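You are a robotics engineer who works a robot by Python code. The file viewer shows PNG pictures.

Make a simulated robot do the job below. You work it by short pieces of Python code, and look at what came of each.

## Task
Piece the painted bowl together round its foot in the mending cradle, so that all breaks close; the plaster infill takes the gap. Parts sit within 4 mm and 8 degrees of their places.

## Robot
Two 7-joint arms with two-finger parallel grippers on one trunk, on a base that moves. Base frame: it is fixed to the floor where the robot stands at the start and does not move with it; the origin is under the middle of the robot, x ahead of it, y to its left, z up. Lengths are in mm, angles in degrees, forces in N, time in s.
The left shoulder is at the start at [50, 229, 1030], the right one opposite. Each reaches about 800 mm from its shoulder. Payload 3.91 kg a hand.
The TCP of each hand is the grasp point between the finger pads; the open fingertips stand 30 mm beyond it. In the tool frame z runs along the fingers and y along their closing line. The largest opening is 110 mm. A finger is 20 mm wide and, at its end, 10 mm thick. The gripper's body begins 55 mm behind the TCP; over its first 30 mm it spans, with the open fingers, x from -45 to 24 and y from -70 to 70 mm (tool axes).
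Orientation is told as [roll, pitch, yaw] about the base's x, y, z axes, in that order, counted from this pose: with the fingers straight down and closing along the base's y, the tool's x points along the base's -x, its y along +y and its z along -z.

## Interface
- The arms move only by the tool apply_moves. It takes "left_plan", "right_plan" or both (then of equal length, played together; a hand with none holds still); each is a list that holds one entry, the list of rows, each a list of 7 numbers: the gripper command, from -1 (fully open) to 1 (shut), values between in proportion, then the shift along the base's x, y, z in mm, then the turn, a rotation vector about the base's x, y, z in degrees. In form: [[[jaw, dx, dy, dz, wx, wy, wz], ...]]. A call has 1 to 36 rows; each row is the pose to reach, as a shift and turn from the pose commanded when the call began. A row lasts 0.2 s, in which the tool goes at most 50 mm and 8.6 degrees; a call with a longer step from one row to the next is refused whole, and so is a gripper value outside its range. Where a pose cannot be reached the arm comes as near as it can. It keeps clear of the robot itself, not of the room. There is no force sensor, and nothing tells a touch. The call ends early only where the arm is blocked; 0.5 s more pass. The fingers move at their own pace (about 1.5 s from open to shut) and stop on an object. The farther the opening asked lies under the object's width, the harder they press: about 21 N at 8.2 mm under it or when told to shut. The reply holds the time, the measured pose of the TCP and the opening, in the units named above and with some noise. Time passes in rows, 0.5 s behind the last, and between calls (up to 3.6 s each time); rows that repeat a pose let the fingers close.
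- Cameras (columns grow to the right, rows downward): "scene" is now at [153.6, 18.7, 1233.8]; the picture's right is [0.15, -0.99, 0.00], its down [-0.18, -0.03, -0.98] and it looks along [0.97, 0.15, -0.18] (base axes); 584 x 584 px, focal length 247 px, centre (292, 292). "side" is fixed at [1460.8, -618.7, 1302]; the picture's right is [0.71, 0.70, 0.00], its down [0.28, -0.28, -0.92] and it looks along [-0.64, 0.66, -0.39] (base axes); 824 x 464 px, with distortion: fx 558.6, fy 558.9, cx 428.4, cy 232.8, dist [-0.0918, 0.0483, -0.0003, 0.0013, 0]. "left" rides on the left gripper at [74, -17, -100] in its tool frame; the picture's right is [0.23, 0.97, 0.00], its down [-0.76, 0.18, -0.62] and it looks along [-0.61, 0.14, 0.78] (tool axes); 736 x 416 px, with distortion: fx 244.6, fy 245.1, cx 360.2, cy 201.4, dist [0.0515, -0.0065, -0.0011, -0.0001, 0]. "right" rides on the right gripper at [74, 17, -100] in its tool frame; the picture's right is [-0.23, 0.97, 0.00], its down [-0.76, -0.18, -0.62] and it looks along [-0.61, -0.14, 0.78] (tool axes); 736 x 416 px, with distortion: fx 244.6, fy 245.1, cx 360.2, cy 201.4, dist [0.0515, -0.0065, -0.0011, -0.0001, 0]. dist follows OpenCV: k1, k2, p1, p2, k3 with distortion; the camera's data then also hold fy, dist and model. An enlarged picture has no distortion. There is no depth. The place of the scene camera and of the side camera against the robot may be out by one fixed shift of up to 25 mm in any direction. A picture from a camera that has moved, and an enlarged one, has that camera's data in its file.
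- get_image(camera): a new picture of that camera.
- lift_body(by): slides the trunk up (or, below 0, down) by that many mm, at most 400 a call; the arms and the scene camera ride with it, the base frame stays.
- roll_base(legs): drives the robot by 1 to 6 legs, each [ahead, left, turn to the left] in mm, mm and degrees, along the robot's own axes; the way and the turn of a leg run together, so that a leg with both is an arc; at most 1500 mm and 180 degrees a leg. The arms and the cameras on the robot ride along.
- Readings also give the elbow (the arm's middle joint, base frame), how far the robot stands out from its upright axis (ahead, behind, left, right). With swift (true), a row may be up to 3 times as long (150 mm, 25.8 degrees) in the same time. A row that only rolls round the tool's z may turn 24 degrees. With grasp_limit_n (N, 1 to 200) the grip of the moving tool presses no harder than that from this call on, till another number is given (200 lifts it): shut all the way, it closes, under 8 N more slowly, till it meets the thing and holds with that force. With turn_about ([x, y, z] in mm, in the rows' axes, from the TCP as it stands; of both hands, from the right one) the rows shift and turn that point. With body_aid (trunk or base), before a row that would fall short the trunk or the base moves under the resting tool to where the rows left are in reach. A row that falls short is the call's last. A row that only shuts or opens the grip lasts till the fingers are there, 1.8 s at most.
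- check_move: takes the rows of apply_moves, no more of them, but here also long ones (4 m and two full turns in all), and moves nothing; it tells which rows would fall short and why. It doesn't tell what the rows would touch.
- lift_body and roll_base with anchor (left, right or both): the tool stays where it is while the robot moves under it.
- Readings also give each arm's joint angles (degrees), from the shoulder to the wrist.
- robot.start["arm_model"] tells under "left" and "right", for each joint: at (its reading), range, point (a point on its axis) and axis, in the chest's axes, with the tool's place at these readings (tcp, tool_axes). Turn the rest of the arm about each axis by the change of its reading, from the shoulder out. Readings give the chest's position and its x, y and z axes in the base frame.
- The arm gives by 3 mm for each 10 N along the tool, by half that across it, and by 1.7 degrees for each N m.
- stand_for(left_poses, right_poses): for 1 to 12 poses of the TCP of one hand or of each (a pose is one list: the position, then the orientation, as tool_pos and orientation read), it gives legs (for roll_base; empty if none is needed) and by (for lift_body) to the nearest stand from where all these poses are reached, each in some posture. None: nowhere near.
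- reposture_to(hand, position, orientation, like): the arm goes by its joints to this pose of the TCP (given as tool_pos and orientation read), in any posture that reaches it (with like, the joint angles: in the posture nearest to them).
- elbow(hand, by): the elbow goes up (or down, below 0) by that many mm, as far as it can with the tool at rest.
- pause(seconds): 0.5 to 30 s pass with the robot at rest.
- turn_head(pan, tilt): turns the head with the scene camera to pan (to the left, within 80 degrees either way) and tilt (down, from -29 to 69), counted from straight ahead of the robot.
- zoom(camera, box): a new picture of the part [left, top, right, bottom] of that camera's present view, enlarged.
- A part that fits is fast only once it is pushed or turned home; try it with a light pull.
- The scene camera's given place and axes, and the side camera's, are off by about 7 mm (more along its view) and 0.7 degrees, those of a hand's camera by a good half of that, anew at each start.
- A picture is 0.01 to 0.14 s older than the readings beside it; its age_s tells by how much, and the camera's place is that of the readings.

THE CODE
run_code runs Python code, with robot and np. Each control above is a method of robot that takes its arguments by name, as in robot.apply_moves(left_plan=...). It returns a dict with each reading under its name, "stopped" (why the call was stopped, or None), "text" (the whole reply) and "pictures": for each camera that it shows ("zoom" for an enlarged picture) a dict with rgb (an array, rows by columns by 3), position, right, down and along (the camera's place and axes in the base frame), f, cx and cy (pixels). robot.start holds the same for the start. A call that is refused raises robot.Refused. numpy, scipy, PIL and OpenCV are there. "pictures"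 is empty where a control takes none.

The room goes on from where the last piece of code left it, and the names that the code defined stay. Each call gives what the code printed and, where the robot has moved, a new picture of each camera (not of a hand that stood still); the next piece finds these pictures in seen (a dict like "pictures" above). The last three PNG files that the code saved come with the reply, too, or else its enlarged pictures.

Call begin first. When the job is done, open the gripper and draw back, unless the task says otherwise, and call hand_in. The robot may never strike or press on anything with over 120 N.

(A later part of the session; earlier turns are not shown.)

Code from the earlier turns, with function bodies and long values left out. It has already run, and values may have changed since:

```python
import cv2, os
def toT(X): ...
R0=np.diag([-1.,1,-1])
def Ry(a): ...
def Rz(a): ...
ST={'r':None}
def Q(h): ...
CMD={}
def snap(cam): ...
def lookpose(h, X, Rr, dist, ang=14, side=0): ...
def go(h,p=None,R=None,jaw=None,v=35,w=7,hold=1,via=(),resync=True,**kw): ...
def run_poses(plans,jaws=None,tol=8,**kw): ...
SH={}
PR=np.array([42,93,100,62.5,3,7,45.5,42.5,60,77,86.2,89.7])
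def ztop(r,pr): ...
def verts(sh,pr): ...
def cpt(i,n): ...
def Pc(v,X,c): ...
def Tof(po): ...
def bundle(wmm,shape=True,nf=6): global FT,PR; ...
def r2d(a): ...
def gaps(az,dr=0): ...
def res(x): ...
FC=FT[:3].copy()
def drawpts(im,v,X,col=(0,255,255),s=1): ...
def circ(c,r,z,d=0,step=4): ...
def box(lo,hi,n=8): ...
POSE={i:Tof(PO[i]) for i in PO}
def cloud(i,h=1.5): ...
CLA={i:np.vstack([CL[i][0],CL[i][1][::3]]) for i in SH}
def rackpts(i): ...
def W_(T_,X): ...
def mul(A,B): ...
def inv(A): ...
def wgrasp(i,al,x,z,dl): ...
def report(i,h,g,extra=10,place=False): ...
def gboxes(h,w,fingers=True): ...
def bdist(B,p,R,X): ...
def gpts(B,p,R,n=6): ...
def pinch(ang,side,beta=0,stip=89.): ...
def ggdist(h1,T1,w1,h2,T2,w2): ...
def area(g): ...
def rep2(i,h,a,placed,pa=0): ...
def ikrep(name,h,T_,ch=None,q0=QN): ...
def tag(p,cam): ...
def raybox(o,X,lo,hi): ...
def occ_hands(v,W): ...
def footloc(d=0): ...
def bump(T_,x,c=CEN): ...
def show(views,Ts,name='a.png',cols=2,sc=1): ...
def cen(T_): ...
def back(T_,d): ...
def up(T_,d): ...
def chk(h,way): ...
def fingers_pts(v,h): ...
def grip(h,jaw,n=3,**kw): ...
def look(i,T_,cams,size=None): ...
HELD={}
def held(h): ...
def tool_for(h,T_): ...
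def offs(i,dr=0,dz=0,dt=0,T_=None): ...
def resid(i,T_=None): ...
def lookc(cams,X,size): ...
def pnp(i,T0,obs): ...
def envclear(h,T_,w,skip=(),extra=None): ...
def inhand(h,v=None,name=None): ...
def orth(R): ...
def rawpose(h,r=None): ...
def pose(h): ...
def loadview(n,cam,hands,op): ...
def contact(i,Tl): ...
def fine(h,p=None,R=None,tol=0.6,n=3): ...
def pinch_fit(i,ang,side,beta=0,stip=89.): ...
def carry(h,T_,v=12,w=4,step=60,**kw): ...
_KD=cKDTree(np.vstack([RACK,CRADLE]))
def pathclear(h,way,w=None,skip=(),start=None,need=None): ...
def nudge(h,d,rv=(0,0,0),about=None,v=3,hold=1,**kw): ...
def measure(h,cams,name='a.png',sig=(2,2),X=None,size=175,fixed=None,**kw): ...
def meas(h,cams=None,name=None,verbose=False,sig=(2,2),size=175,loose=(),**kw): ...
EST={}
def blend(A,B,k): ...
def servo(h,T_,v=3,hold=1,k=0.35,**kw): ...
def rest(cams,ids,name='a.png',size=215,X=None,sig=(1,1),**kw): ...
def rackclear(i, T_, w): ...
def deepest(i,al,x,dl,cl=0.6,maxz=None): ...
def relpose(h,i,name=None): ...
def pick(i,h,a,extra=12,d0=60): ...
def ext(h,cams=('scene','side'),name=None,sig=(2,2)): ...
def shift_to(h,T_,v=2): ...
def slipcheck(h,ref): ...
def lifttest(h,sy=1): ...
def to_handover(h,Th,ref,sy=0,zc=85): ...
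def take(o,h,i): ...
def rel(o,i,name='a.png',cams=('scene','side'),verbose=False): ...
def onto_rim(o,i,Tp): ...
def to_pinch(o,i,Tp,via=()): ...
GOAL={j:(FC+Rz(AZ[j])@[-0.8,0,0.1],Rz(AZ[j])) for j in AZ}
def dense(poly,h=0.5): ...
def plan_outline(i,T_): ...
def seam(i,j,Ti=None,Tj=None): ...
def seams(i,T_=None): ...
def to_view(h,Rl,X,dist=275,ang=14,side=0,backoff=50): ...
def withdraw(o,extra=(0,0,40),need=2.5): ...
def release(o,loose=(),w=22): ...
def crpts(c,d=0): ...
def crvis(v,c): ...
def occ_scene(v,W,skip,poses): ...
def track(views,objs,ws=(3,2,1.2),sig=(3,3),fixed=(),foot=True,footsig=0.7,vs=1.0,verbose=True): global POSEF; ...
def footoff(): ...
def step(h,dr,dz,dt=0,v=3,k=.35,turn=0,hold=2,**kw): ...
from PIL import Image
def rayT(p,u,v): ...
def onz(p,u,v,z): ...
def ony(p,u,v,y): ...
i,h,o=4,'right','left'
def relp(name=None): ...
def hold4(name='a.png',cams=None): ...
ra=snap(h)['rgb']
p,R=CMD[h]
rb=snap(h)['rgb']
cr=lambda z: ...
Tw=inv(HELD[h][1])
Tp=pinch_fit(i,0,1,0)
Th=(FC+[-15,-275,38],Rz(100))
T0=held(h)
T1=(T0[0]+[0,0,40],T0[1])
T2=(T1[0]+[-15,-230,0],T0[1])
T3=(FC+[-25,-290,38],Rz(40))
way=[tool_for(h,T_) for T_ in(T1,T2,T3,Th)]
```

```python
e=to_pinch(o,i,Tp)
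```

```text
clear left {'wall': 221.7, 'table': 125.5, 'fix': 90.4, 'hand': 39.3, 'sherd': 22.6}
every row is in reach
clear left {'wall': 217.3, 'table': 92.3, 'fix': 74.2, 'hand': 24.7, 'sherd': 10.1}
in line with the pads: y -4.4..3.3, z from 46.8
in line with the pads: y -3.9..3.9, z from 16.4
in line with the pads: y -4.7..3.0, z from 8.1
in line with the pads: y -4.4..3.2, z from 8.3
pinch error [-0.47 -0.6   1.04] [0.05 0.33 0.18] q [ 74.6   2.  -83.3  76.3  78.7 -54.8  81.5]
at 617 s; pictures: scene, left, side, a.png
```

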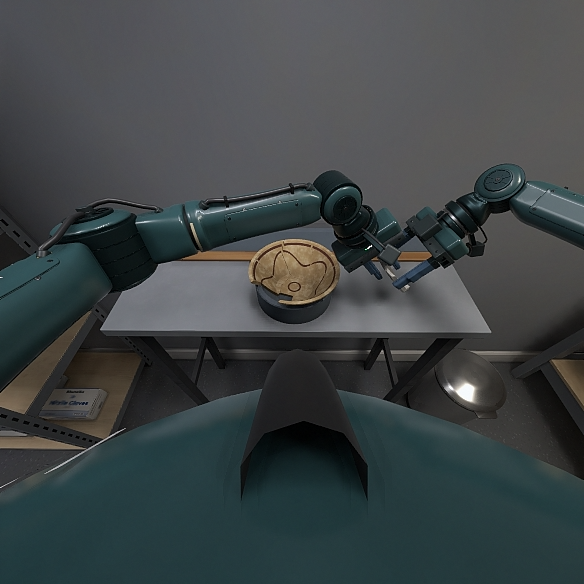

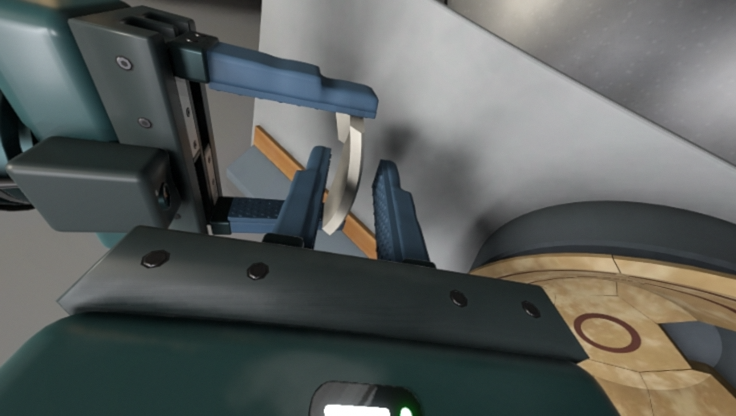

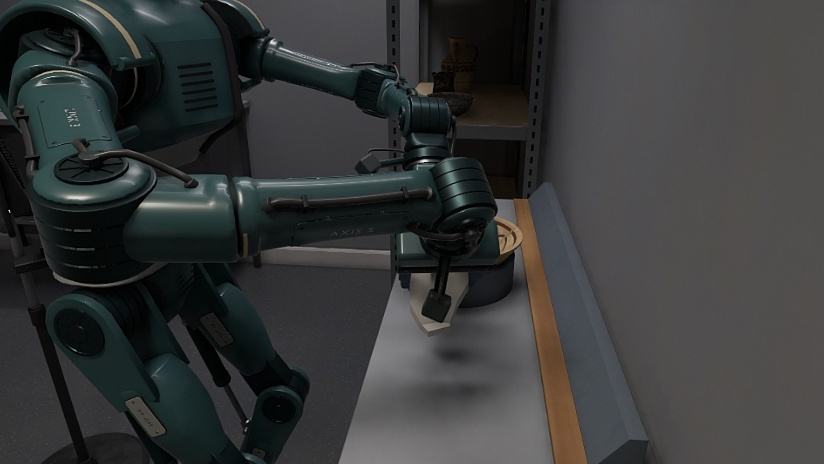

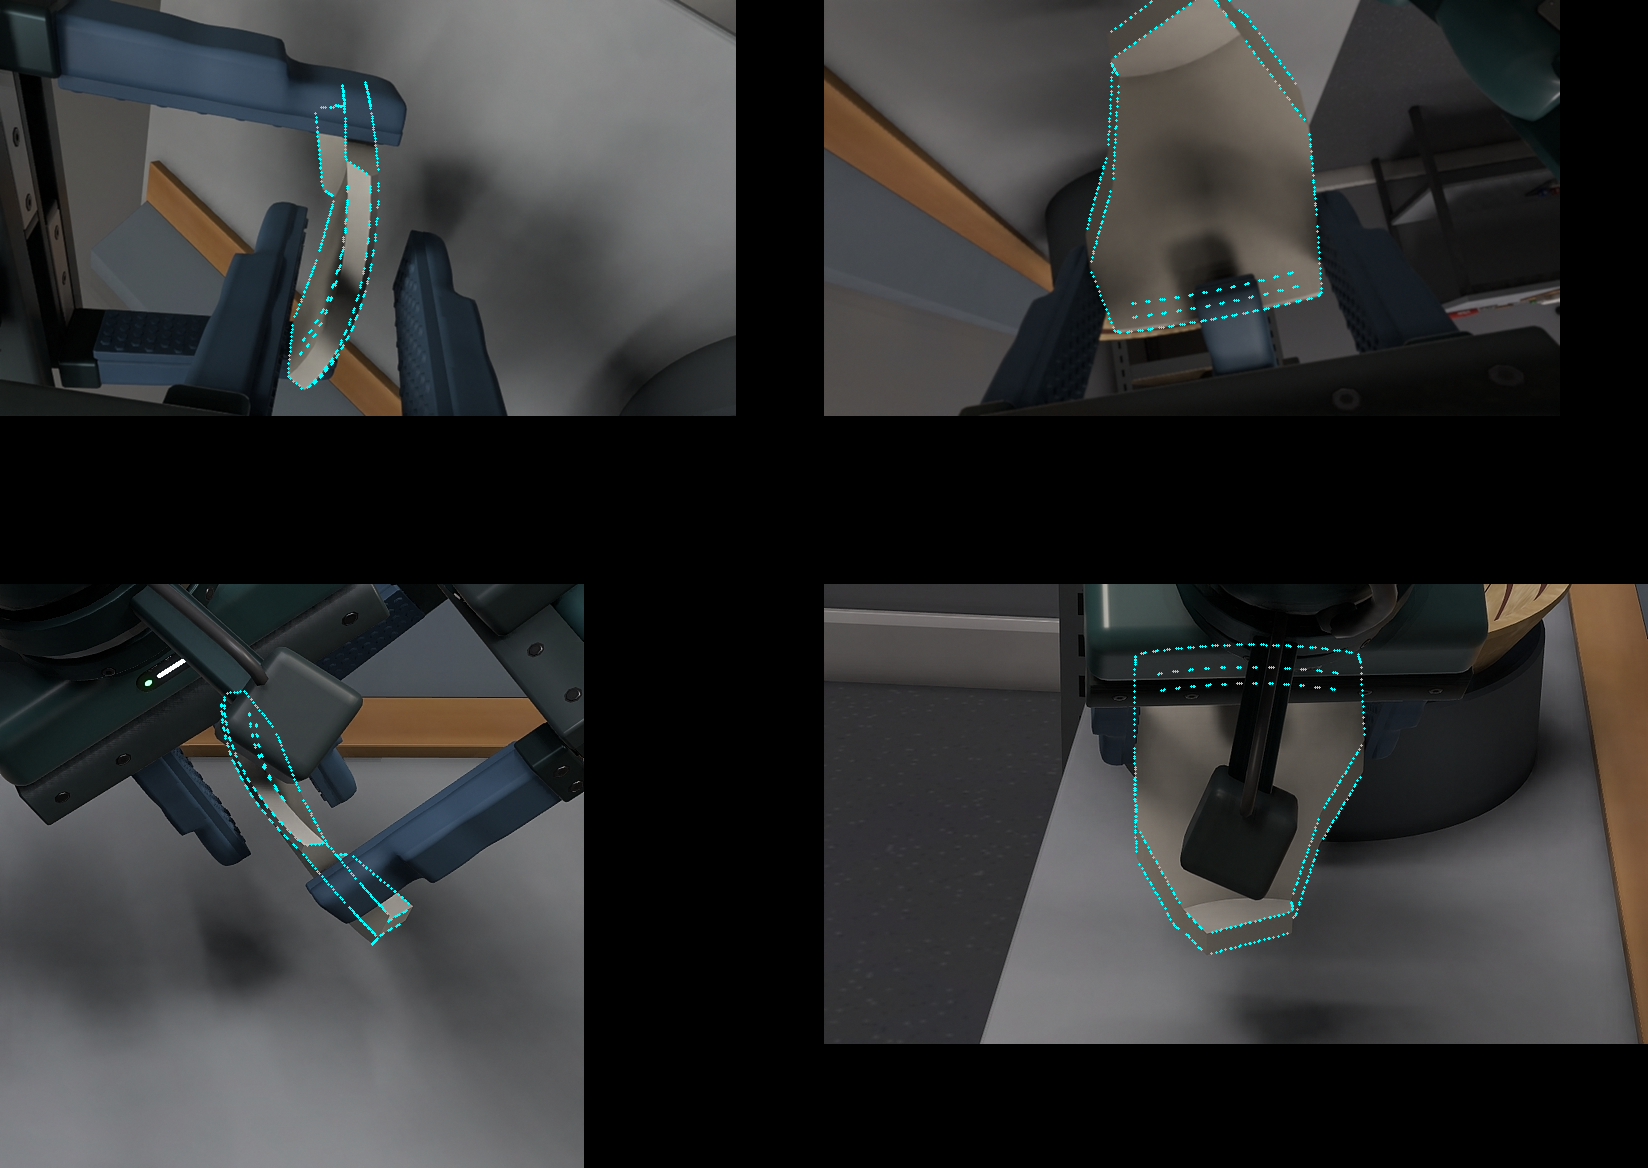

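```python
if e<2.5: take(o,h,i)
p,R=pose(h);way=[(p-R[:,2]*45,R),(p-R[:,2]*55+[0,-20,70],R)]
pathclear(h,way[:1],need=3);pathclear(h,way[1:],start=way[0],need=10)
go(h,*way[0],v=10);go(h,*way[1],v=20)
ext(o,cams=('scene','side','right'),name='a.png')
for dr,dt in((0,0),(0,1),(2,1),(4,1),(6,1),(4,0),(8,1),(8,0)):
    T_=offs(4,dr,0,dt);print(dr,dt,'to 6',seam(6,4,None,T_),'to 1',seam(4,1,T_,None))
print(Q(o),Q(h))
```

```text
pinch 7.4 giver 74.5 74.5
in line with the pads: y -4.1..3.6, z from 8.0
pinch now 7.4
clear right {'wall': 161.3, 'table': 101.0, 'fix': 112.3, 'hand': 30.6, 'sherd': 5.8}
clear right {'wall': 160.1, 'table': 137.2, 'fix': 149.9, 'hand': 39.8, 'sherd': 38.8}
in hand (all cameras): shift [-0.31  0.12  0.82] turn [ 0.09  0.02 -0.02] open 7.4
0 0 to 6 [0.12 0.36 0.32 0.59] to 1 [1.9  2.28 2.11 2.57]
0 1 to 6 [1.12 1.16 0.87 1.59] to 1 [0.98 1.6  1.11 1.58]
2 1 to 6 [1.25 2.35 2.54 1.69] to 1 [1.75 3.09 1.05 1.43]
4 1 to 6 [1.39 3.55 4.21 1.79] to 1 [2.52 4.57 1.   1.28]
6 1 to 6 [1.53 4.75 5.89 1.89] to 1 [3.28 6.05 0.94 1.13]
4 0 to 6 [0.39 2.75 3.67 0.79] to 1 [3.44 5.24 2.   2.27]
8 1 to 6 [1.66 5.94 7.56 1.99] to 1 [4.05 7.53 0.89 0.98]
8 0 to 6 [0.66 5.14 7.01 0.99] to 1 [4.98 8.2  1.89 1.97]
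[ 75.4   1.8 -84.1  75.8  80.2 -54.2  80.7] [ 79.1  57.5 -69.7  79.3 123.1 -90.6 -75.1]
at 624 s; pictures: scene, right, left, side, a.png
```

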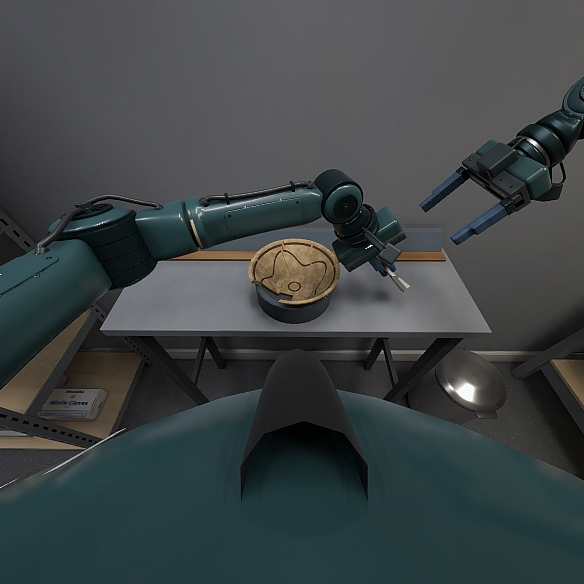

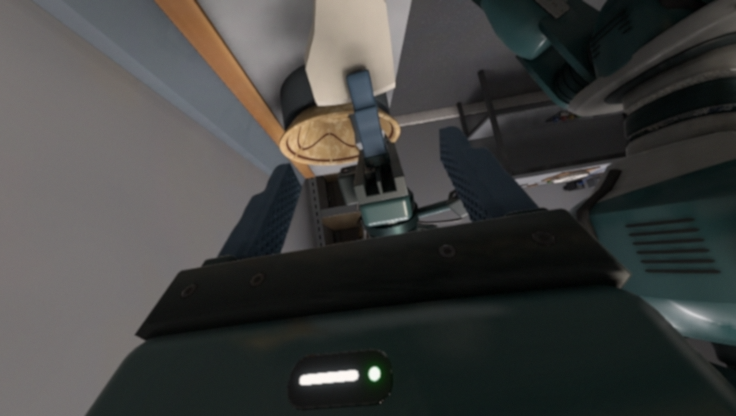

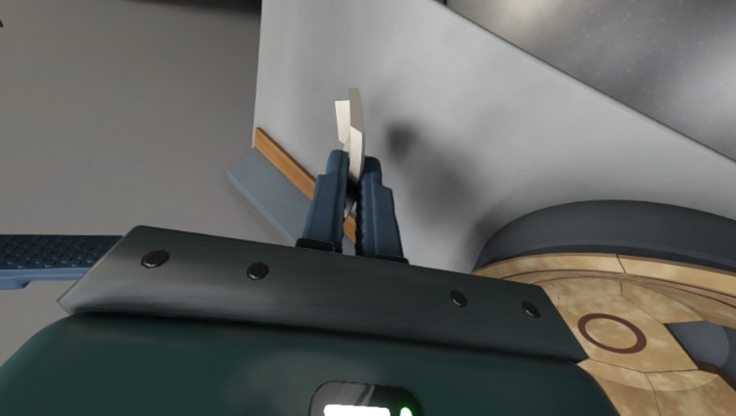

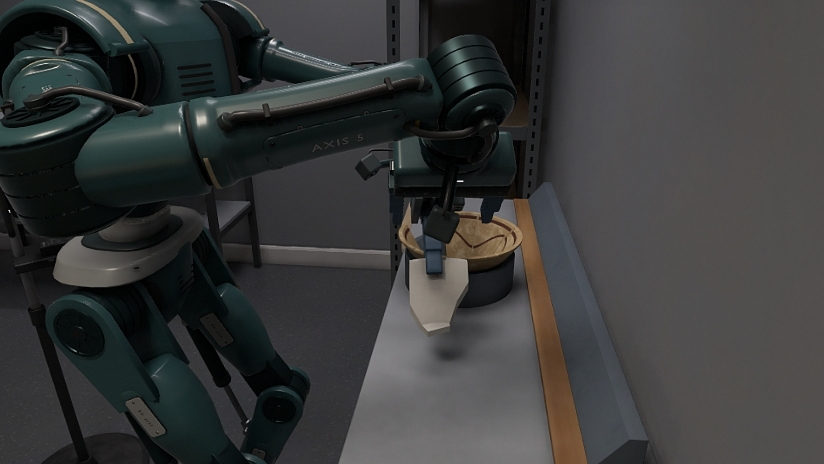

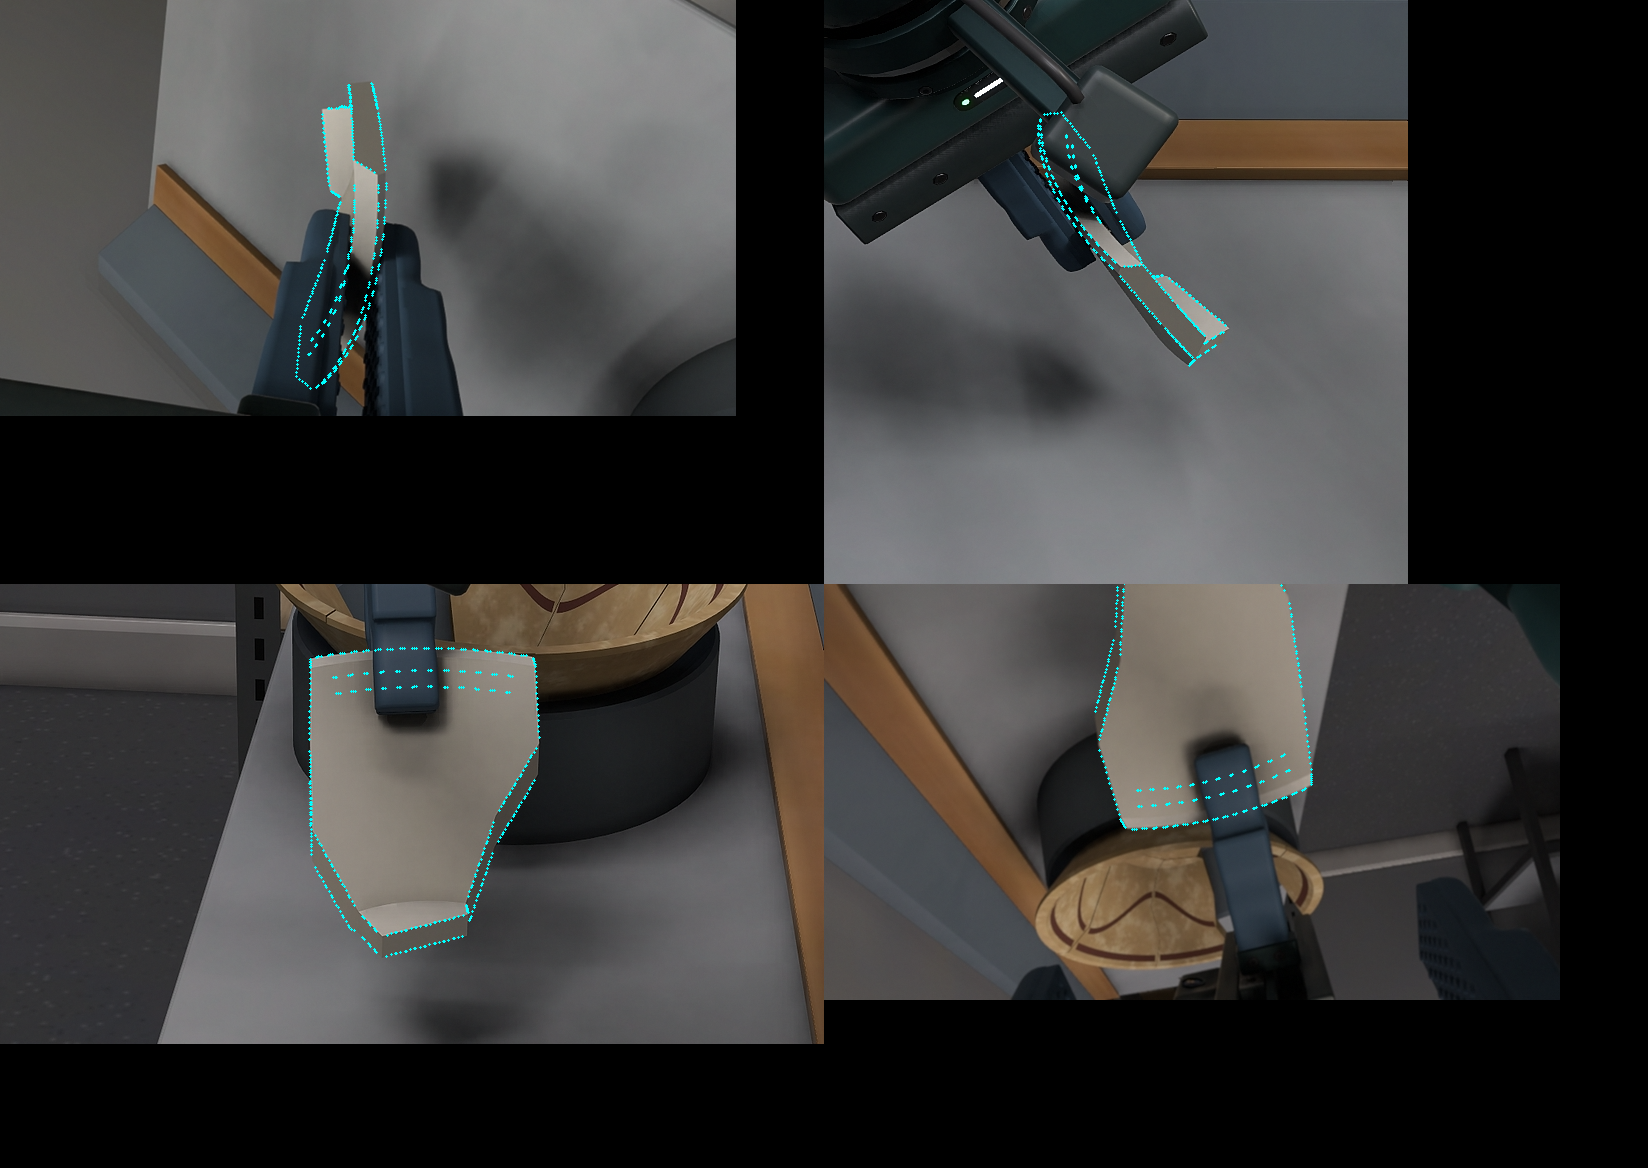

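```python
def edge(j,k,T_):
    V=verts(SH[j],PR)[k];P=np.vstack([np.linspace(V[n],V[n+1],40) for n in range(len(V)-1)])
    return W_(T_,np.c_[P,ztop(np.hypot(*P.T),PR)-4])[:,:2]
def sidegaps(T_):
    G=GOAL[4];loc=lambda P:(P-G[0][:2])@G[1][:2,:2];out=[]
    for k,j,s in((1,6,1),(0,1,-1)):
        A=loc(edge(4,k,T_));B=loc(edge(j,1-k,POSE[j]));oa=np.argsort(A[:,0]);ob=np.argsort(B[:,0]);A,B=A[oa],B[ob]
        xs=np.linspace(max(A[0,0],B[0,0]),min(A[-1,0],B[-1,0]),80)
        out.append((s*(np.interp(xs,A[:,0],A[:,1])-np.interp(xs,B[:,0],B[:,1]))).min())
    return np.array(out).round(2)
print(verts(SH[4],PR))
for dr in(0,1,2,4,7,10,15,20,25,30):
    g_=sidegaps(offs(4,dr,0,0));print(dr,g_,'best dt',((g_[1]-g_[0])/2).round(2),'each side',(g_.sum()/2).round(2),'dz for cradle',[round(float(_KD.query(W_(offs(4,dr,dr*1.3+e_,0),CLA[4]))[0].min()),1) for e_ in(2,4,6)])
print(PR)
```

```text
(array([[24.54, 14.08],
       [39.59, 20.34],
       [52.2 , 34.25],
       [70.8 , 33.73],
       [95.19, 31.89]]), array([[ 35.28, -14.83],
       [ 41.92, -14.97],
       [ 56.72, -26.09],
       [ 66.73, -41.21],
       [ 91.13, -42.11]]))
0 [-0.06  1.87] best dt 0.97 each side 0.9 dz for cradle [1.7, 2.9, 4.1]
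1 [0.01 1.95] best dt 0.97 each side 0.98 dz for cradle [1.8, 3.0, 4.2]
2 [0.08 1.95] best dt 0.94 each side 1.01 dz for cradle [1.8, 3.0, 4.2]
4 [0.21 1.94] best dt 0.86 each side 1.08 dz for cradle [1.8, 3.0, 4.2]
7 [0.77 1.9 ] best dt 0.56 each side 1.34 dz for cradle [1.8, 3.0, 4.2]
10 [0.94 1.8 ] best dt 0.43 each side 1.37 dz for cradle [1.8, 3.0, 4.2]
15 [1.19 1.55] best dt 0.18 each side 1.37 dz for cradle [1.8, 3.0, 4.2]
20 [1.43 1.31] best dt -0.06 each side 1.37 dz for cradle [1.8, 3.0, 4.3]
25 [2.47 1.1 ] best dt -0.68 each side 1.78 dz for cradle [1.9, 3.1, 4.3]
30 [10.03  0.96] best dt -4.54 each side 5.49 dz for cradle [2.0, 3.8, 5.7]
[ 44.39  93.5  100.39  63.84   2.91   7.78  47.3   44.51  62.44  78.43  87.35  90.74]
at 624 s; pictures: none, as the robot has not moved
```

```python
T0=held(o);way=[tool_for(o,T_) for T_ in((T0[0]+[0,20,60],T0[1]),(FC+[-5,-80,98],Rz(125)),offs(i,25,98,-4),offs(i,30,68,-4))]
for T_ in way+[back(tool_for(o,GOAL[4]),50)]: ikrep('way',o,T_,q0=Q(o))
pathclear(o,way,need=6);chk(o,way)
for T_,v in zip(way,(10,12,12,7)):
    carry(o,T_,v=v);print(Q(o),toT(ST['r']['left_elbow']).round())
POSE[i]=held(o)
X=cen(GOAL[i])*0.7+FC*0.3+[0,0,10]
for yaw,pit in((100,-28),(115,-28),(130,-25),(130,-15)):
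    Rl=Rz(yaw)@Ry(pit)@R0;Tv=(lookpose(h,X,Rl,270,14,0),Rl);ikrep('view %d'%yaw,h,Tv,q0=Q(h));print(Tv[0].round(),ggdist(h,Tv,110,o,way[-1],22).round(),ggdist(h,Tv,110,o,tool_for(o,GOAL[4]),22).round(),envclear(h,Tv,110))
```

```text
way            l [ 79.   5. -77.  81.  82. -62.  82.] err 0.0 marg 28 elbow [-156.  243. 1147.] wrist [ -52.  -35. 1193.]
way            l [ 73.  34. -73. 117.  65. -68. 116.] err 0.0 marg 27 elbow [-203.  390. 1132.] wrist [-131.  105. 1194.]
way            l [ 66.  46. -67. 132.  57. -76. 131.] err 0.0 marg 12 elbow [-251.  446. 1120.] wrist [-186.  162. 1194.]
way            l [ 58.  47. -65. 133.  51. -75. 129.] err 0.0 marg 11 elbow [-266.  447. 1092.] wrist [-190.  165. 1164.]
way            l [ 51.  45. -63. 132.  45. -75. 127.] err 0.0 marg 12 elbow [-278.  442. 1065.] wrist [-193.  162. 1135.]
clear left {'wall': 217.9, 'table': 111.5, 'fix': 84.2, 'hand': 53.2, 'sherd': 55.1, 'load-fix': 28.5, 'load-table': 64.0, 'load-hand': 71.3, 'load-sherd': 15.8}
every row is in reach
[ 80.2   5.6 -79.6  81.1  83.4 -60.2  82.4] [-156.  245. 1153.]
[ 80.4  34.5 -81.3 116.8  66.9 -62.7 119.3] [-196.  393. 1163.]
[ 77.9  48.7 -80.3 132.2  58.1 -68.7 136.4] [-246.  456. 1165.]
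[ 73.7  49.2 -82.3 132.7  52.3 -66.8 137.2] [-257.  457. 1149.]
view 100       r [ 82.  28. -76.  85. 102. -79. -45.] err 0.0 marg 36 elbow [-176. -350. 1173.] wrist [   7. -117. 1219.]
[  -8.  -29. 1051.] 84.0 53.0 {'wall': 156.9, 'table': 170.7, 'cradle': 115.1, 'rack': 171.6, 's4': 78.9}
view 115       r [ 84.  21. -77.  72. 107. -86. -64.] err 0.0 marg 29 elbow [-162. -314. 1180.] wrist [  45. -100. 1219.]
[   8.  -19. 1051.] 93.0 63.0 {'wall': 121.9, 'table': 170.7, 'cradle': 115.3, 'rack': 165.2, 's1': 85.5}
view 130       r [ 88.  12. -81.  60. 109. -92. -81.] err 0.0 marg 23 elbow [-150. -267. 1197.] wrist [  67.  -62. 1227.]
[  15.   -0. 1054.] 95.0 66.0 {'wall': 94.1, 'table': 173.9, 'cradle': 118.3, 'rack': 168.8, 's5': 88.3}
view 130       r [ 92.  10. -86.  67. 105. -90. -72.] err 0.0 marg 25 elbow [-149. -257. 1222.] wrist [  30.  -17. 1246.]
[  -2.   21. 1063.] 69.0 44.0 {'wall': 134.6, 'table': 181.9, 'cradle': 126.4, 'rack': 184.4, 's4': 80.1}
at 634 s; pictures: scene, left, side
```

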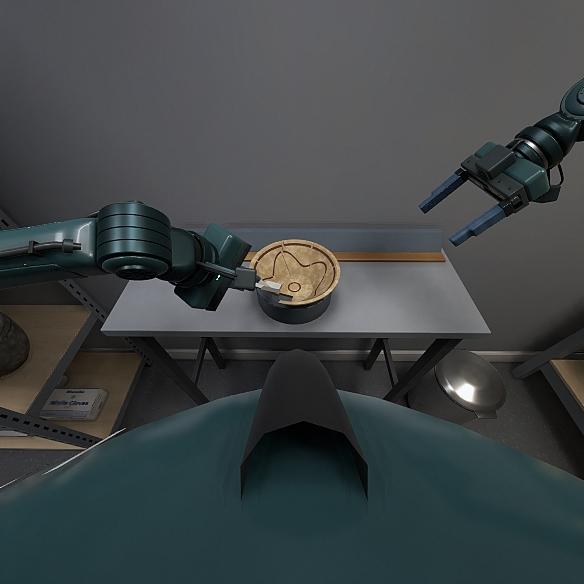

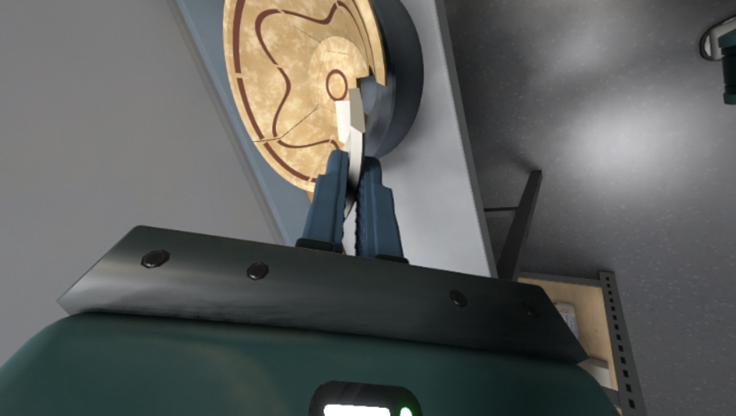

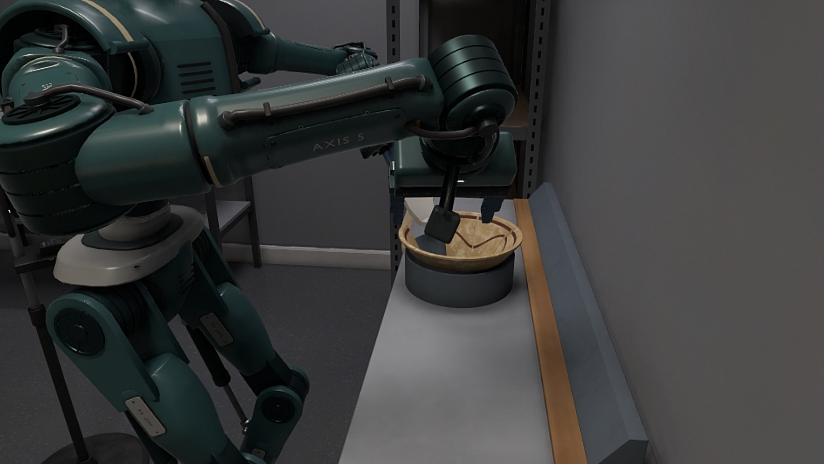

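```python
Rl=Rz(128)@Ry(-25)@R0;Tv=(lookpose(h,X,Rl,265,16,0),Rl);p,R=pose(h);wv=[(p+[10,120,30],R),Tv];chk(h,wv);pathclear(h,wv,w=110,need=15);go(h,*Tv,via=wv[:1],v=20,jaw=-1);print(Q(h))
vs=meas(o,verbose=True,sig=(3,2),size=200,name='b.png',loose=[1,6]); EST.pop(o,None);print(sidegaps(POSE[4]))
```

```text
every row is in reach
clear right {'wall': 95.8, 'table': 164.0, 'fix': 108.5, 'hand': 100.5, 'sherd': 79.0}
[ 86.3  12.9 -79.9  59.6 107.  -92.3 -79.9]
   right [-0.04  0.41 -0.41  0.23 -0.1  -0.05]  4:88/103 1:54/66 6:63/98 2:22/34 5:69/96 7:2/4 foot:34/44 cradle:17/17
   scene [-0.06  0.02 -0.16  0.01 -0.01  0.  ]  4:50/54 1:79/90 6:49/60 2:53/71 3:8/26 5:76/83 7:22/35 foot:74/82 cradle:40/41
   side [ 0.13  0.01 -0.05  0.    0.01  0.  ]  4:87/88 1:44/57 6:80/93 2:54/58 3:43/55 5:64/81 7:44/53 cradle:31/31
 obj 4 moved [-2.03  0.24  0.29  0.54 -0.06 -0.23] sd [0.07 0.14 0.1  0.17 0.09 0.15]
 obj 1 moved [-0.08  0.33 -0.04  0.12  0.06  0.02] sd [0.09 0.13 0.09 0.1  0.1  0.13]
 obj 6 moved [-0.08 -0.09  0.2  -0.19 -0.13 -0.21] sd [0.07 0.09 0.07 0.18 0.16 0.21]
 foot at [ 0.33 -0.22  1.88] [0.08 0.08 0.36]
   sherd 1 moved [-0.08  0.33 -0.04] now [0.27 1.8  0.08] [0.36 0.2  1.19]
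   sherd 6 moved [-0.08 -0.09  0.2 ] now [-0.07  0.06  0.05] [-0.27  0.78 -0.3 ]
  s4 off: [31.44 -1.79 67.96] [-0.47 -0.42 -0.25] unexpected [1.73 1.1  0.29] open 7.4
[10.12  2.52]
at 638 s; pictures: scene, right, side, b.png
```

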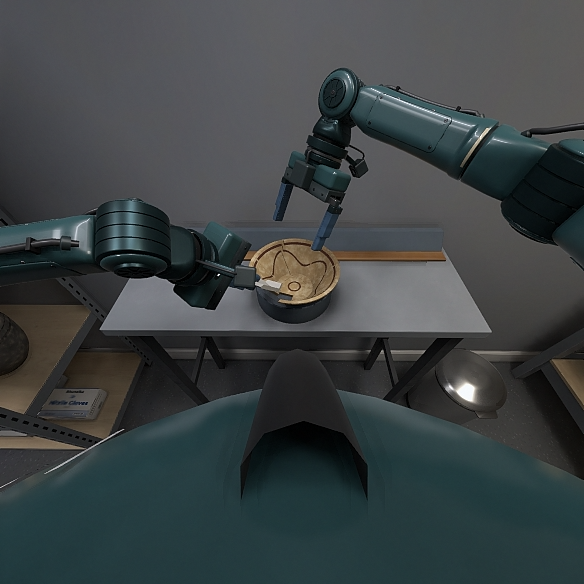

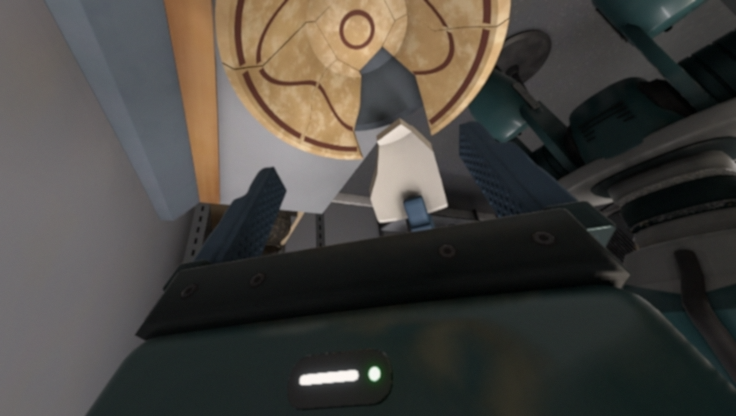

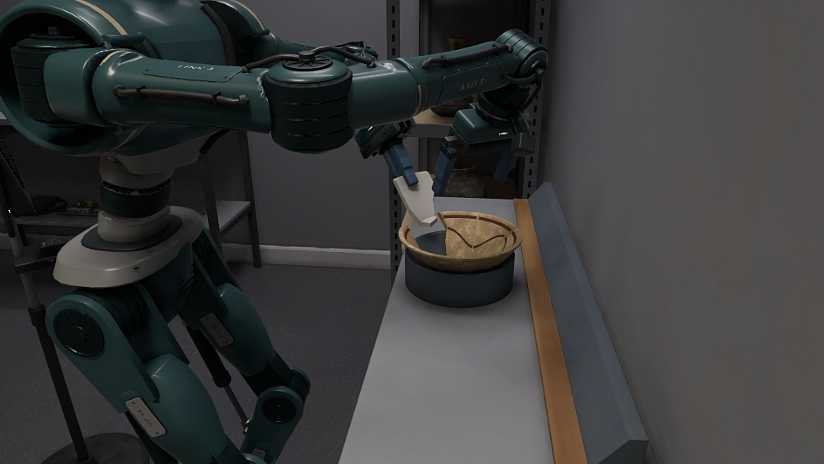

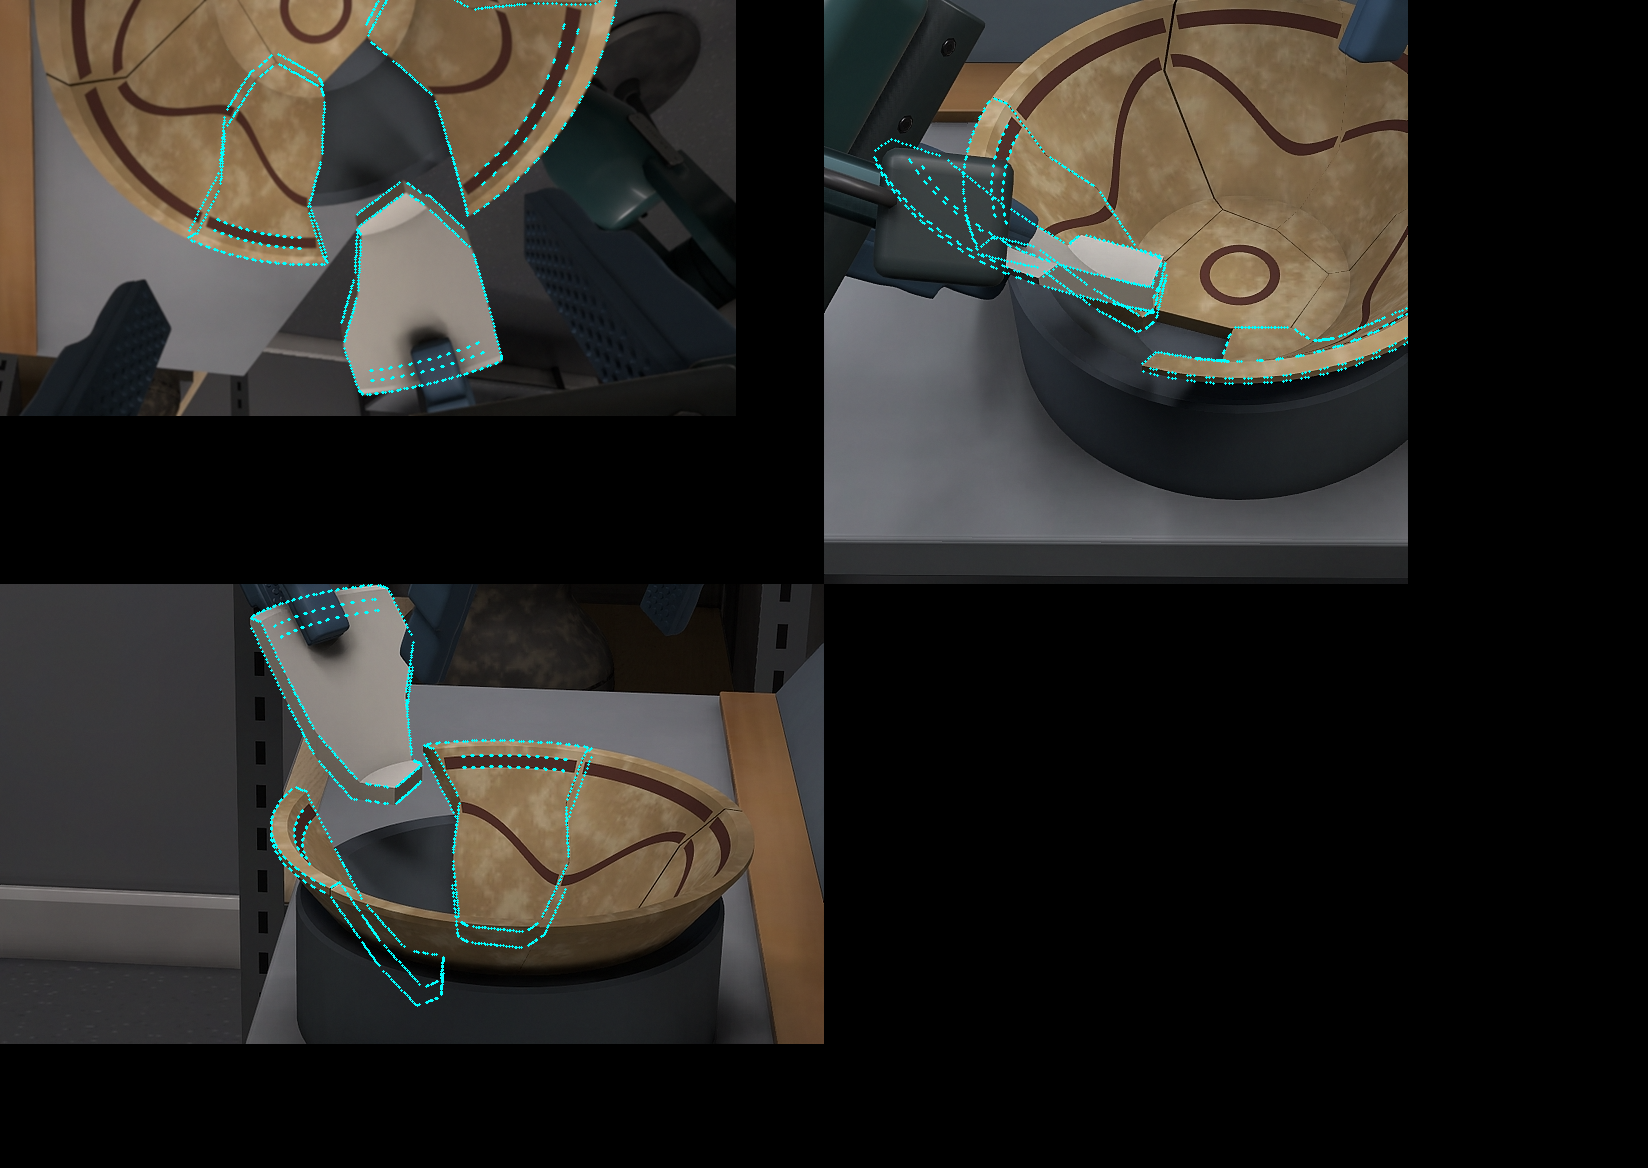

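```python
def slide(dr,e_,k=.4,v=2.5,bias=0,**kw):
    g_=sidegaps(offs(4,dr,0,0));dt=max(-3.5,(g_[1]-g_[0])/2)+bias
    step(o,dr,dr*1.3+e_,dt,v=v,k=k,loose=[1,6],size=190,**kw);print('   -> aimed dt %.2f, side gaps (s6, s1)'%dt,sidegaps(POSE[4]))
slide(30,14,k=.5,v=4);slide(30,5.5,k=.5);slide(26,5,k=.5)
```

```text
sherd 1 moved [ 0.02  0.04 -0.03] now [0.24 1.77 0.05] [0.34 0.2  1.19]
   sherd 6 moved [ 0.02 -0.   -0.03] now [-0.07  0.04  0.02] [-0.22  0.79 -0.17]
  s4 off: [30.43 -5.58 52.66] [-0.14 -0.15  0.32] unexpected [ 0.43 -2.08 -0.34] open 7.4
        gap to 6 [-3.74 13.98 22.75 -3.27] gap to 1 [18.74 28.34  6.92  5.79] foot [ 0.31 -0.17  1.8 ]
   -> aimed dt -3.50, side gaps (s6, s1) [5.19 6.38]
   sherd 1 moved [ 0.17 -0.19 -0.05] now [0.12 1.99 0.  ] [0.22 0.27 1.47]
   sherd 6 moved [ 0.03 -0.04  0.  ] now [-0.11  0.02  0.03] [-0.26  0.76 -0.32]
  s4 off: [30.44 -3.95 44.09] [-0.07 -0.08  0.28] unexpected [ 0.44 -0.45 -0.41] open 7.4
        gap to 6 [-1.98 15.34 23.69 -1.56] gap to 1 [17.11 27.28  5.36  4.42] foot [ 0.33 -0.18  1.93]
   -> aimed dt -3.50, side gaps (s6, s1) [6.92 5.1 ]
   sherd 1 moved [-0.    0.02 -0.02] now [ 0.12  1.97 -0.02] [0.22 0.24 1.47]
   sherd 6 moved [ 0.06 -0.   -0.01] now [-0.12 -0.04  0.01] [-0.27  0.77 -0.4 ]
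  s4 off: [26.56 -1.22 39.39] [ 0.33  0.18 -0.2 ] unexpected [0.56 0.13 0.59] open 7.4
        gap to 6 [ 0.97 15.33 21.8   0.8 ] gap to 1 [12.4  22.14  2.21  1.82] foot [ 0.31 -0.17  2.07]
   -> aimed dt -1.35, side gaps (s6, s1) [3.52 2.46]
at 642 s; pictures: scene, left, side, 2333_zoom.png, 2335_zoom.png, 2337_zoom.png
```

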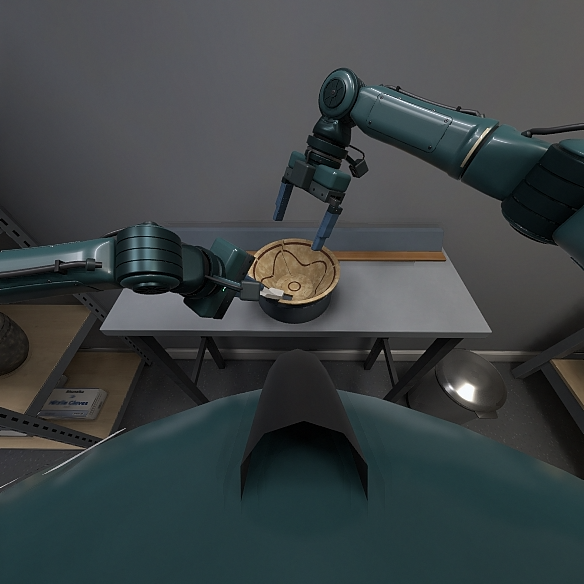

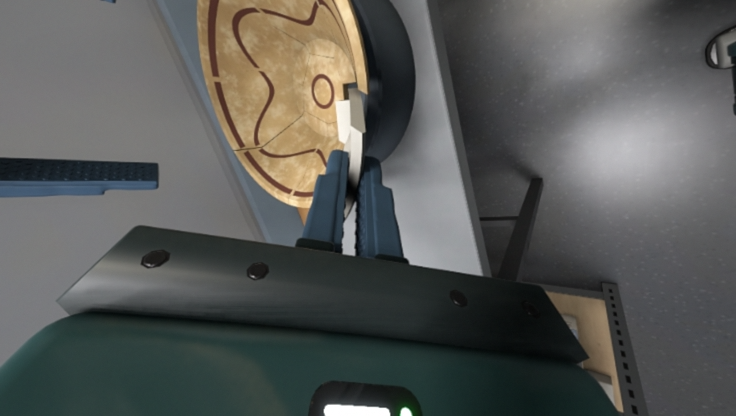

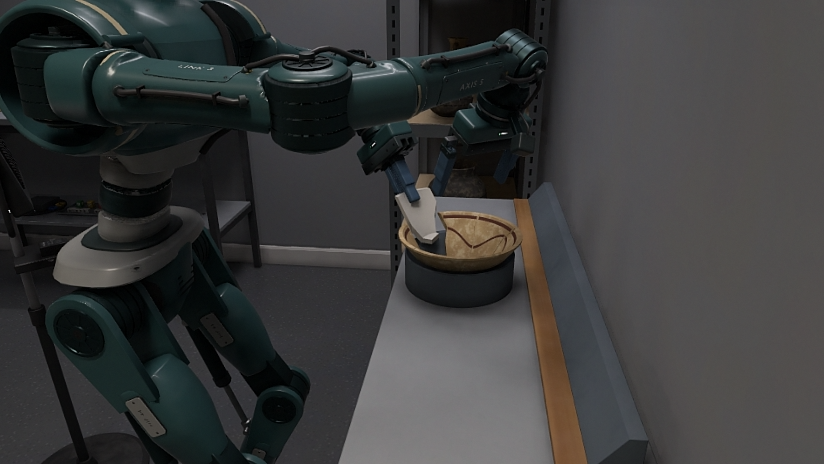

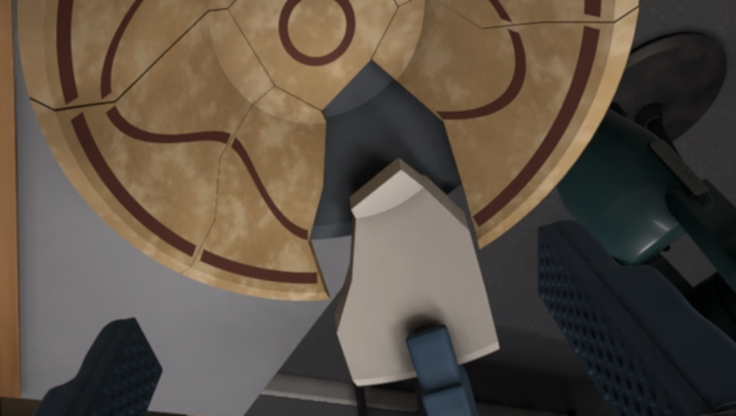

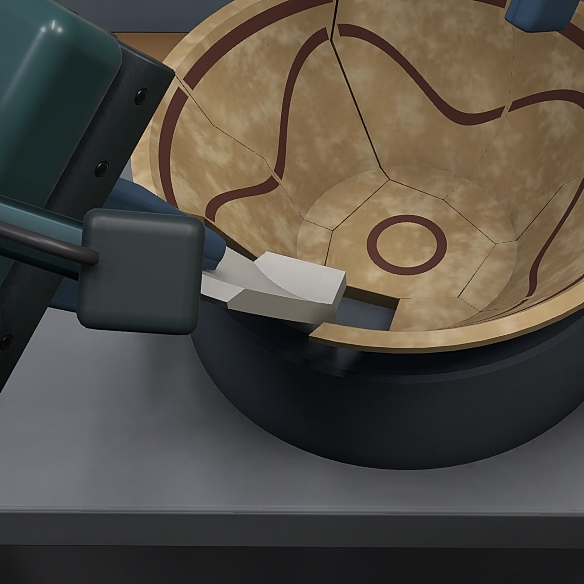

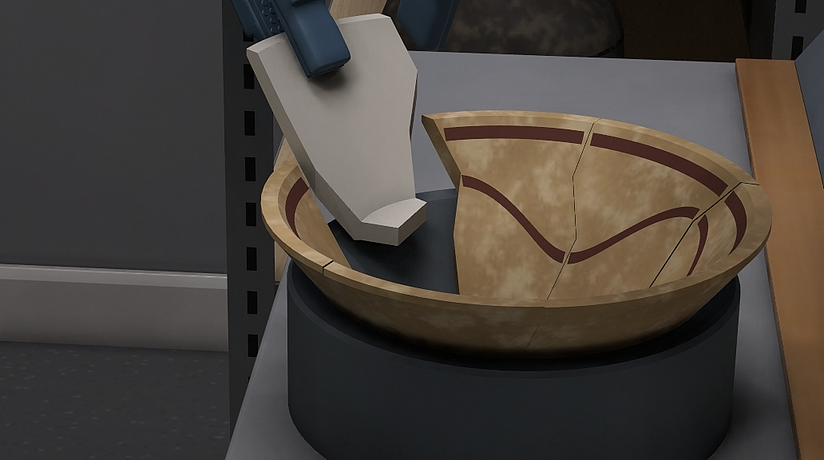

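```python
slide(23,4.2);slide(20,4);slide(16,4)
```

```text
sherd 1 moved [ 0.01 -0.05  0.03] now [0.12 2.02 0.01] [0.23 0.27 1.51]
   sherd 6 moved [-0.08  0.09 -0.07] now [-0.02  0.03 -0.05] [-0.45  0.53 -0.58]
  s4 off: [22.9  -0.39 33.95] [ 0.34  0.16 -0.26] unexpected [-0.1  -0.17 -0.15] open 7.4
        gap to 6 [ 1.77 13.75 19.05  1.38] gap to 1 [10.2  18.92  1.52  1.35] foot [ 0.29 -0.17  2.1 ]
   -> aimed dt -0.22, side gaps (s6, s1) [1.3  1.86]
   sherd 1 moved [-0.02  0.01  0.01] now [0.14 2.01 0.02] [0.28 0.28 1.45]
   sherd 6 moved [-0.02  0.01  0.03] now [-0.02  0.06 -0.02] [-0.44  0.73 -0.55]
  s4 off: [19.39 -0.6  30.06] [-0.07 -0.21  0.26] unexpected [-0.61 -0.56  0.06] open 7.4
        gap to 6 [ 0.74 11.39 16.19  1.33] gap to 1 [ 9.79 16.9   2.25  1.84] foot [ 0.24 -0.15  2.14]
   -> aimed dt -0.04, side gaps (s6, s1) [1.02 2.08]
   sherd 1 moved [ 0.   -0.04  0.01] now [0.15 2.05 0.03] [0.26 0.26 1.49]
   sherd 6 moved [ 0.03 -0.02 -0.02] now [-0.03  0.03 -0.04] [-0.46  0.67 -0.74]
  s4 off: [15.82 -0.52 25.19] [-0.08 -0.17  0.18] unexpected [-0.18 -0.63  0.39] open 7.4
        gap to 6 [ 0.63  9.33 13.25  1.32] gap to 1 [ 8.3  14.19  2.26  2.06] foot [ 0.26 -0.15  1.9 ]
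   -> aimed dt 0.11, side gaps (s6, s1) [1.   2.21]
at 645 s; pictures: scene, left, side, 2360_zoom.png, 2362_zoom.png, 2364_zoom.png
```

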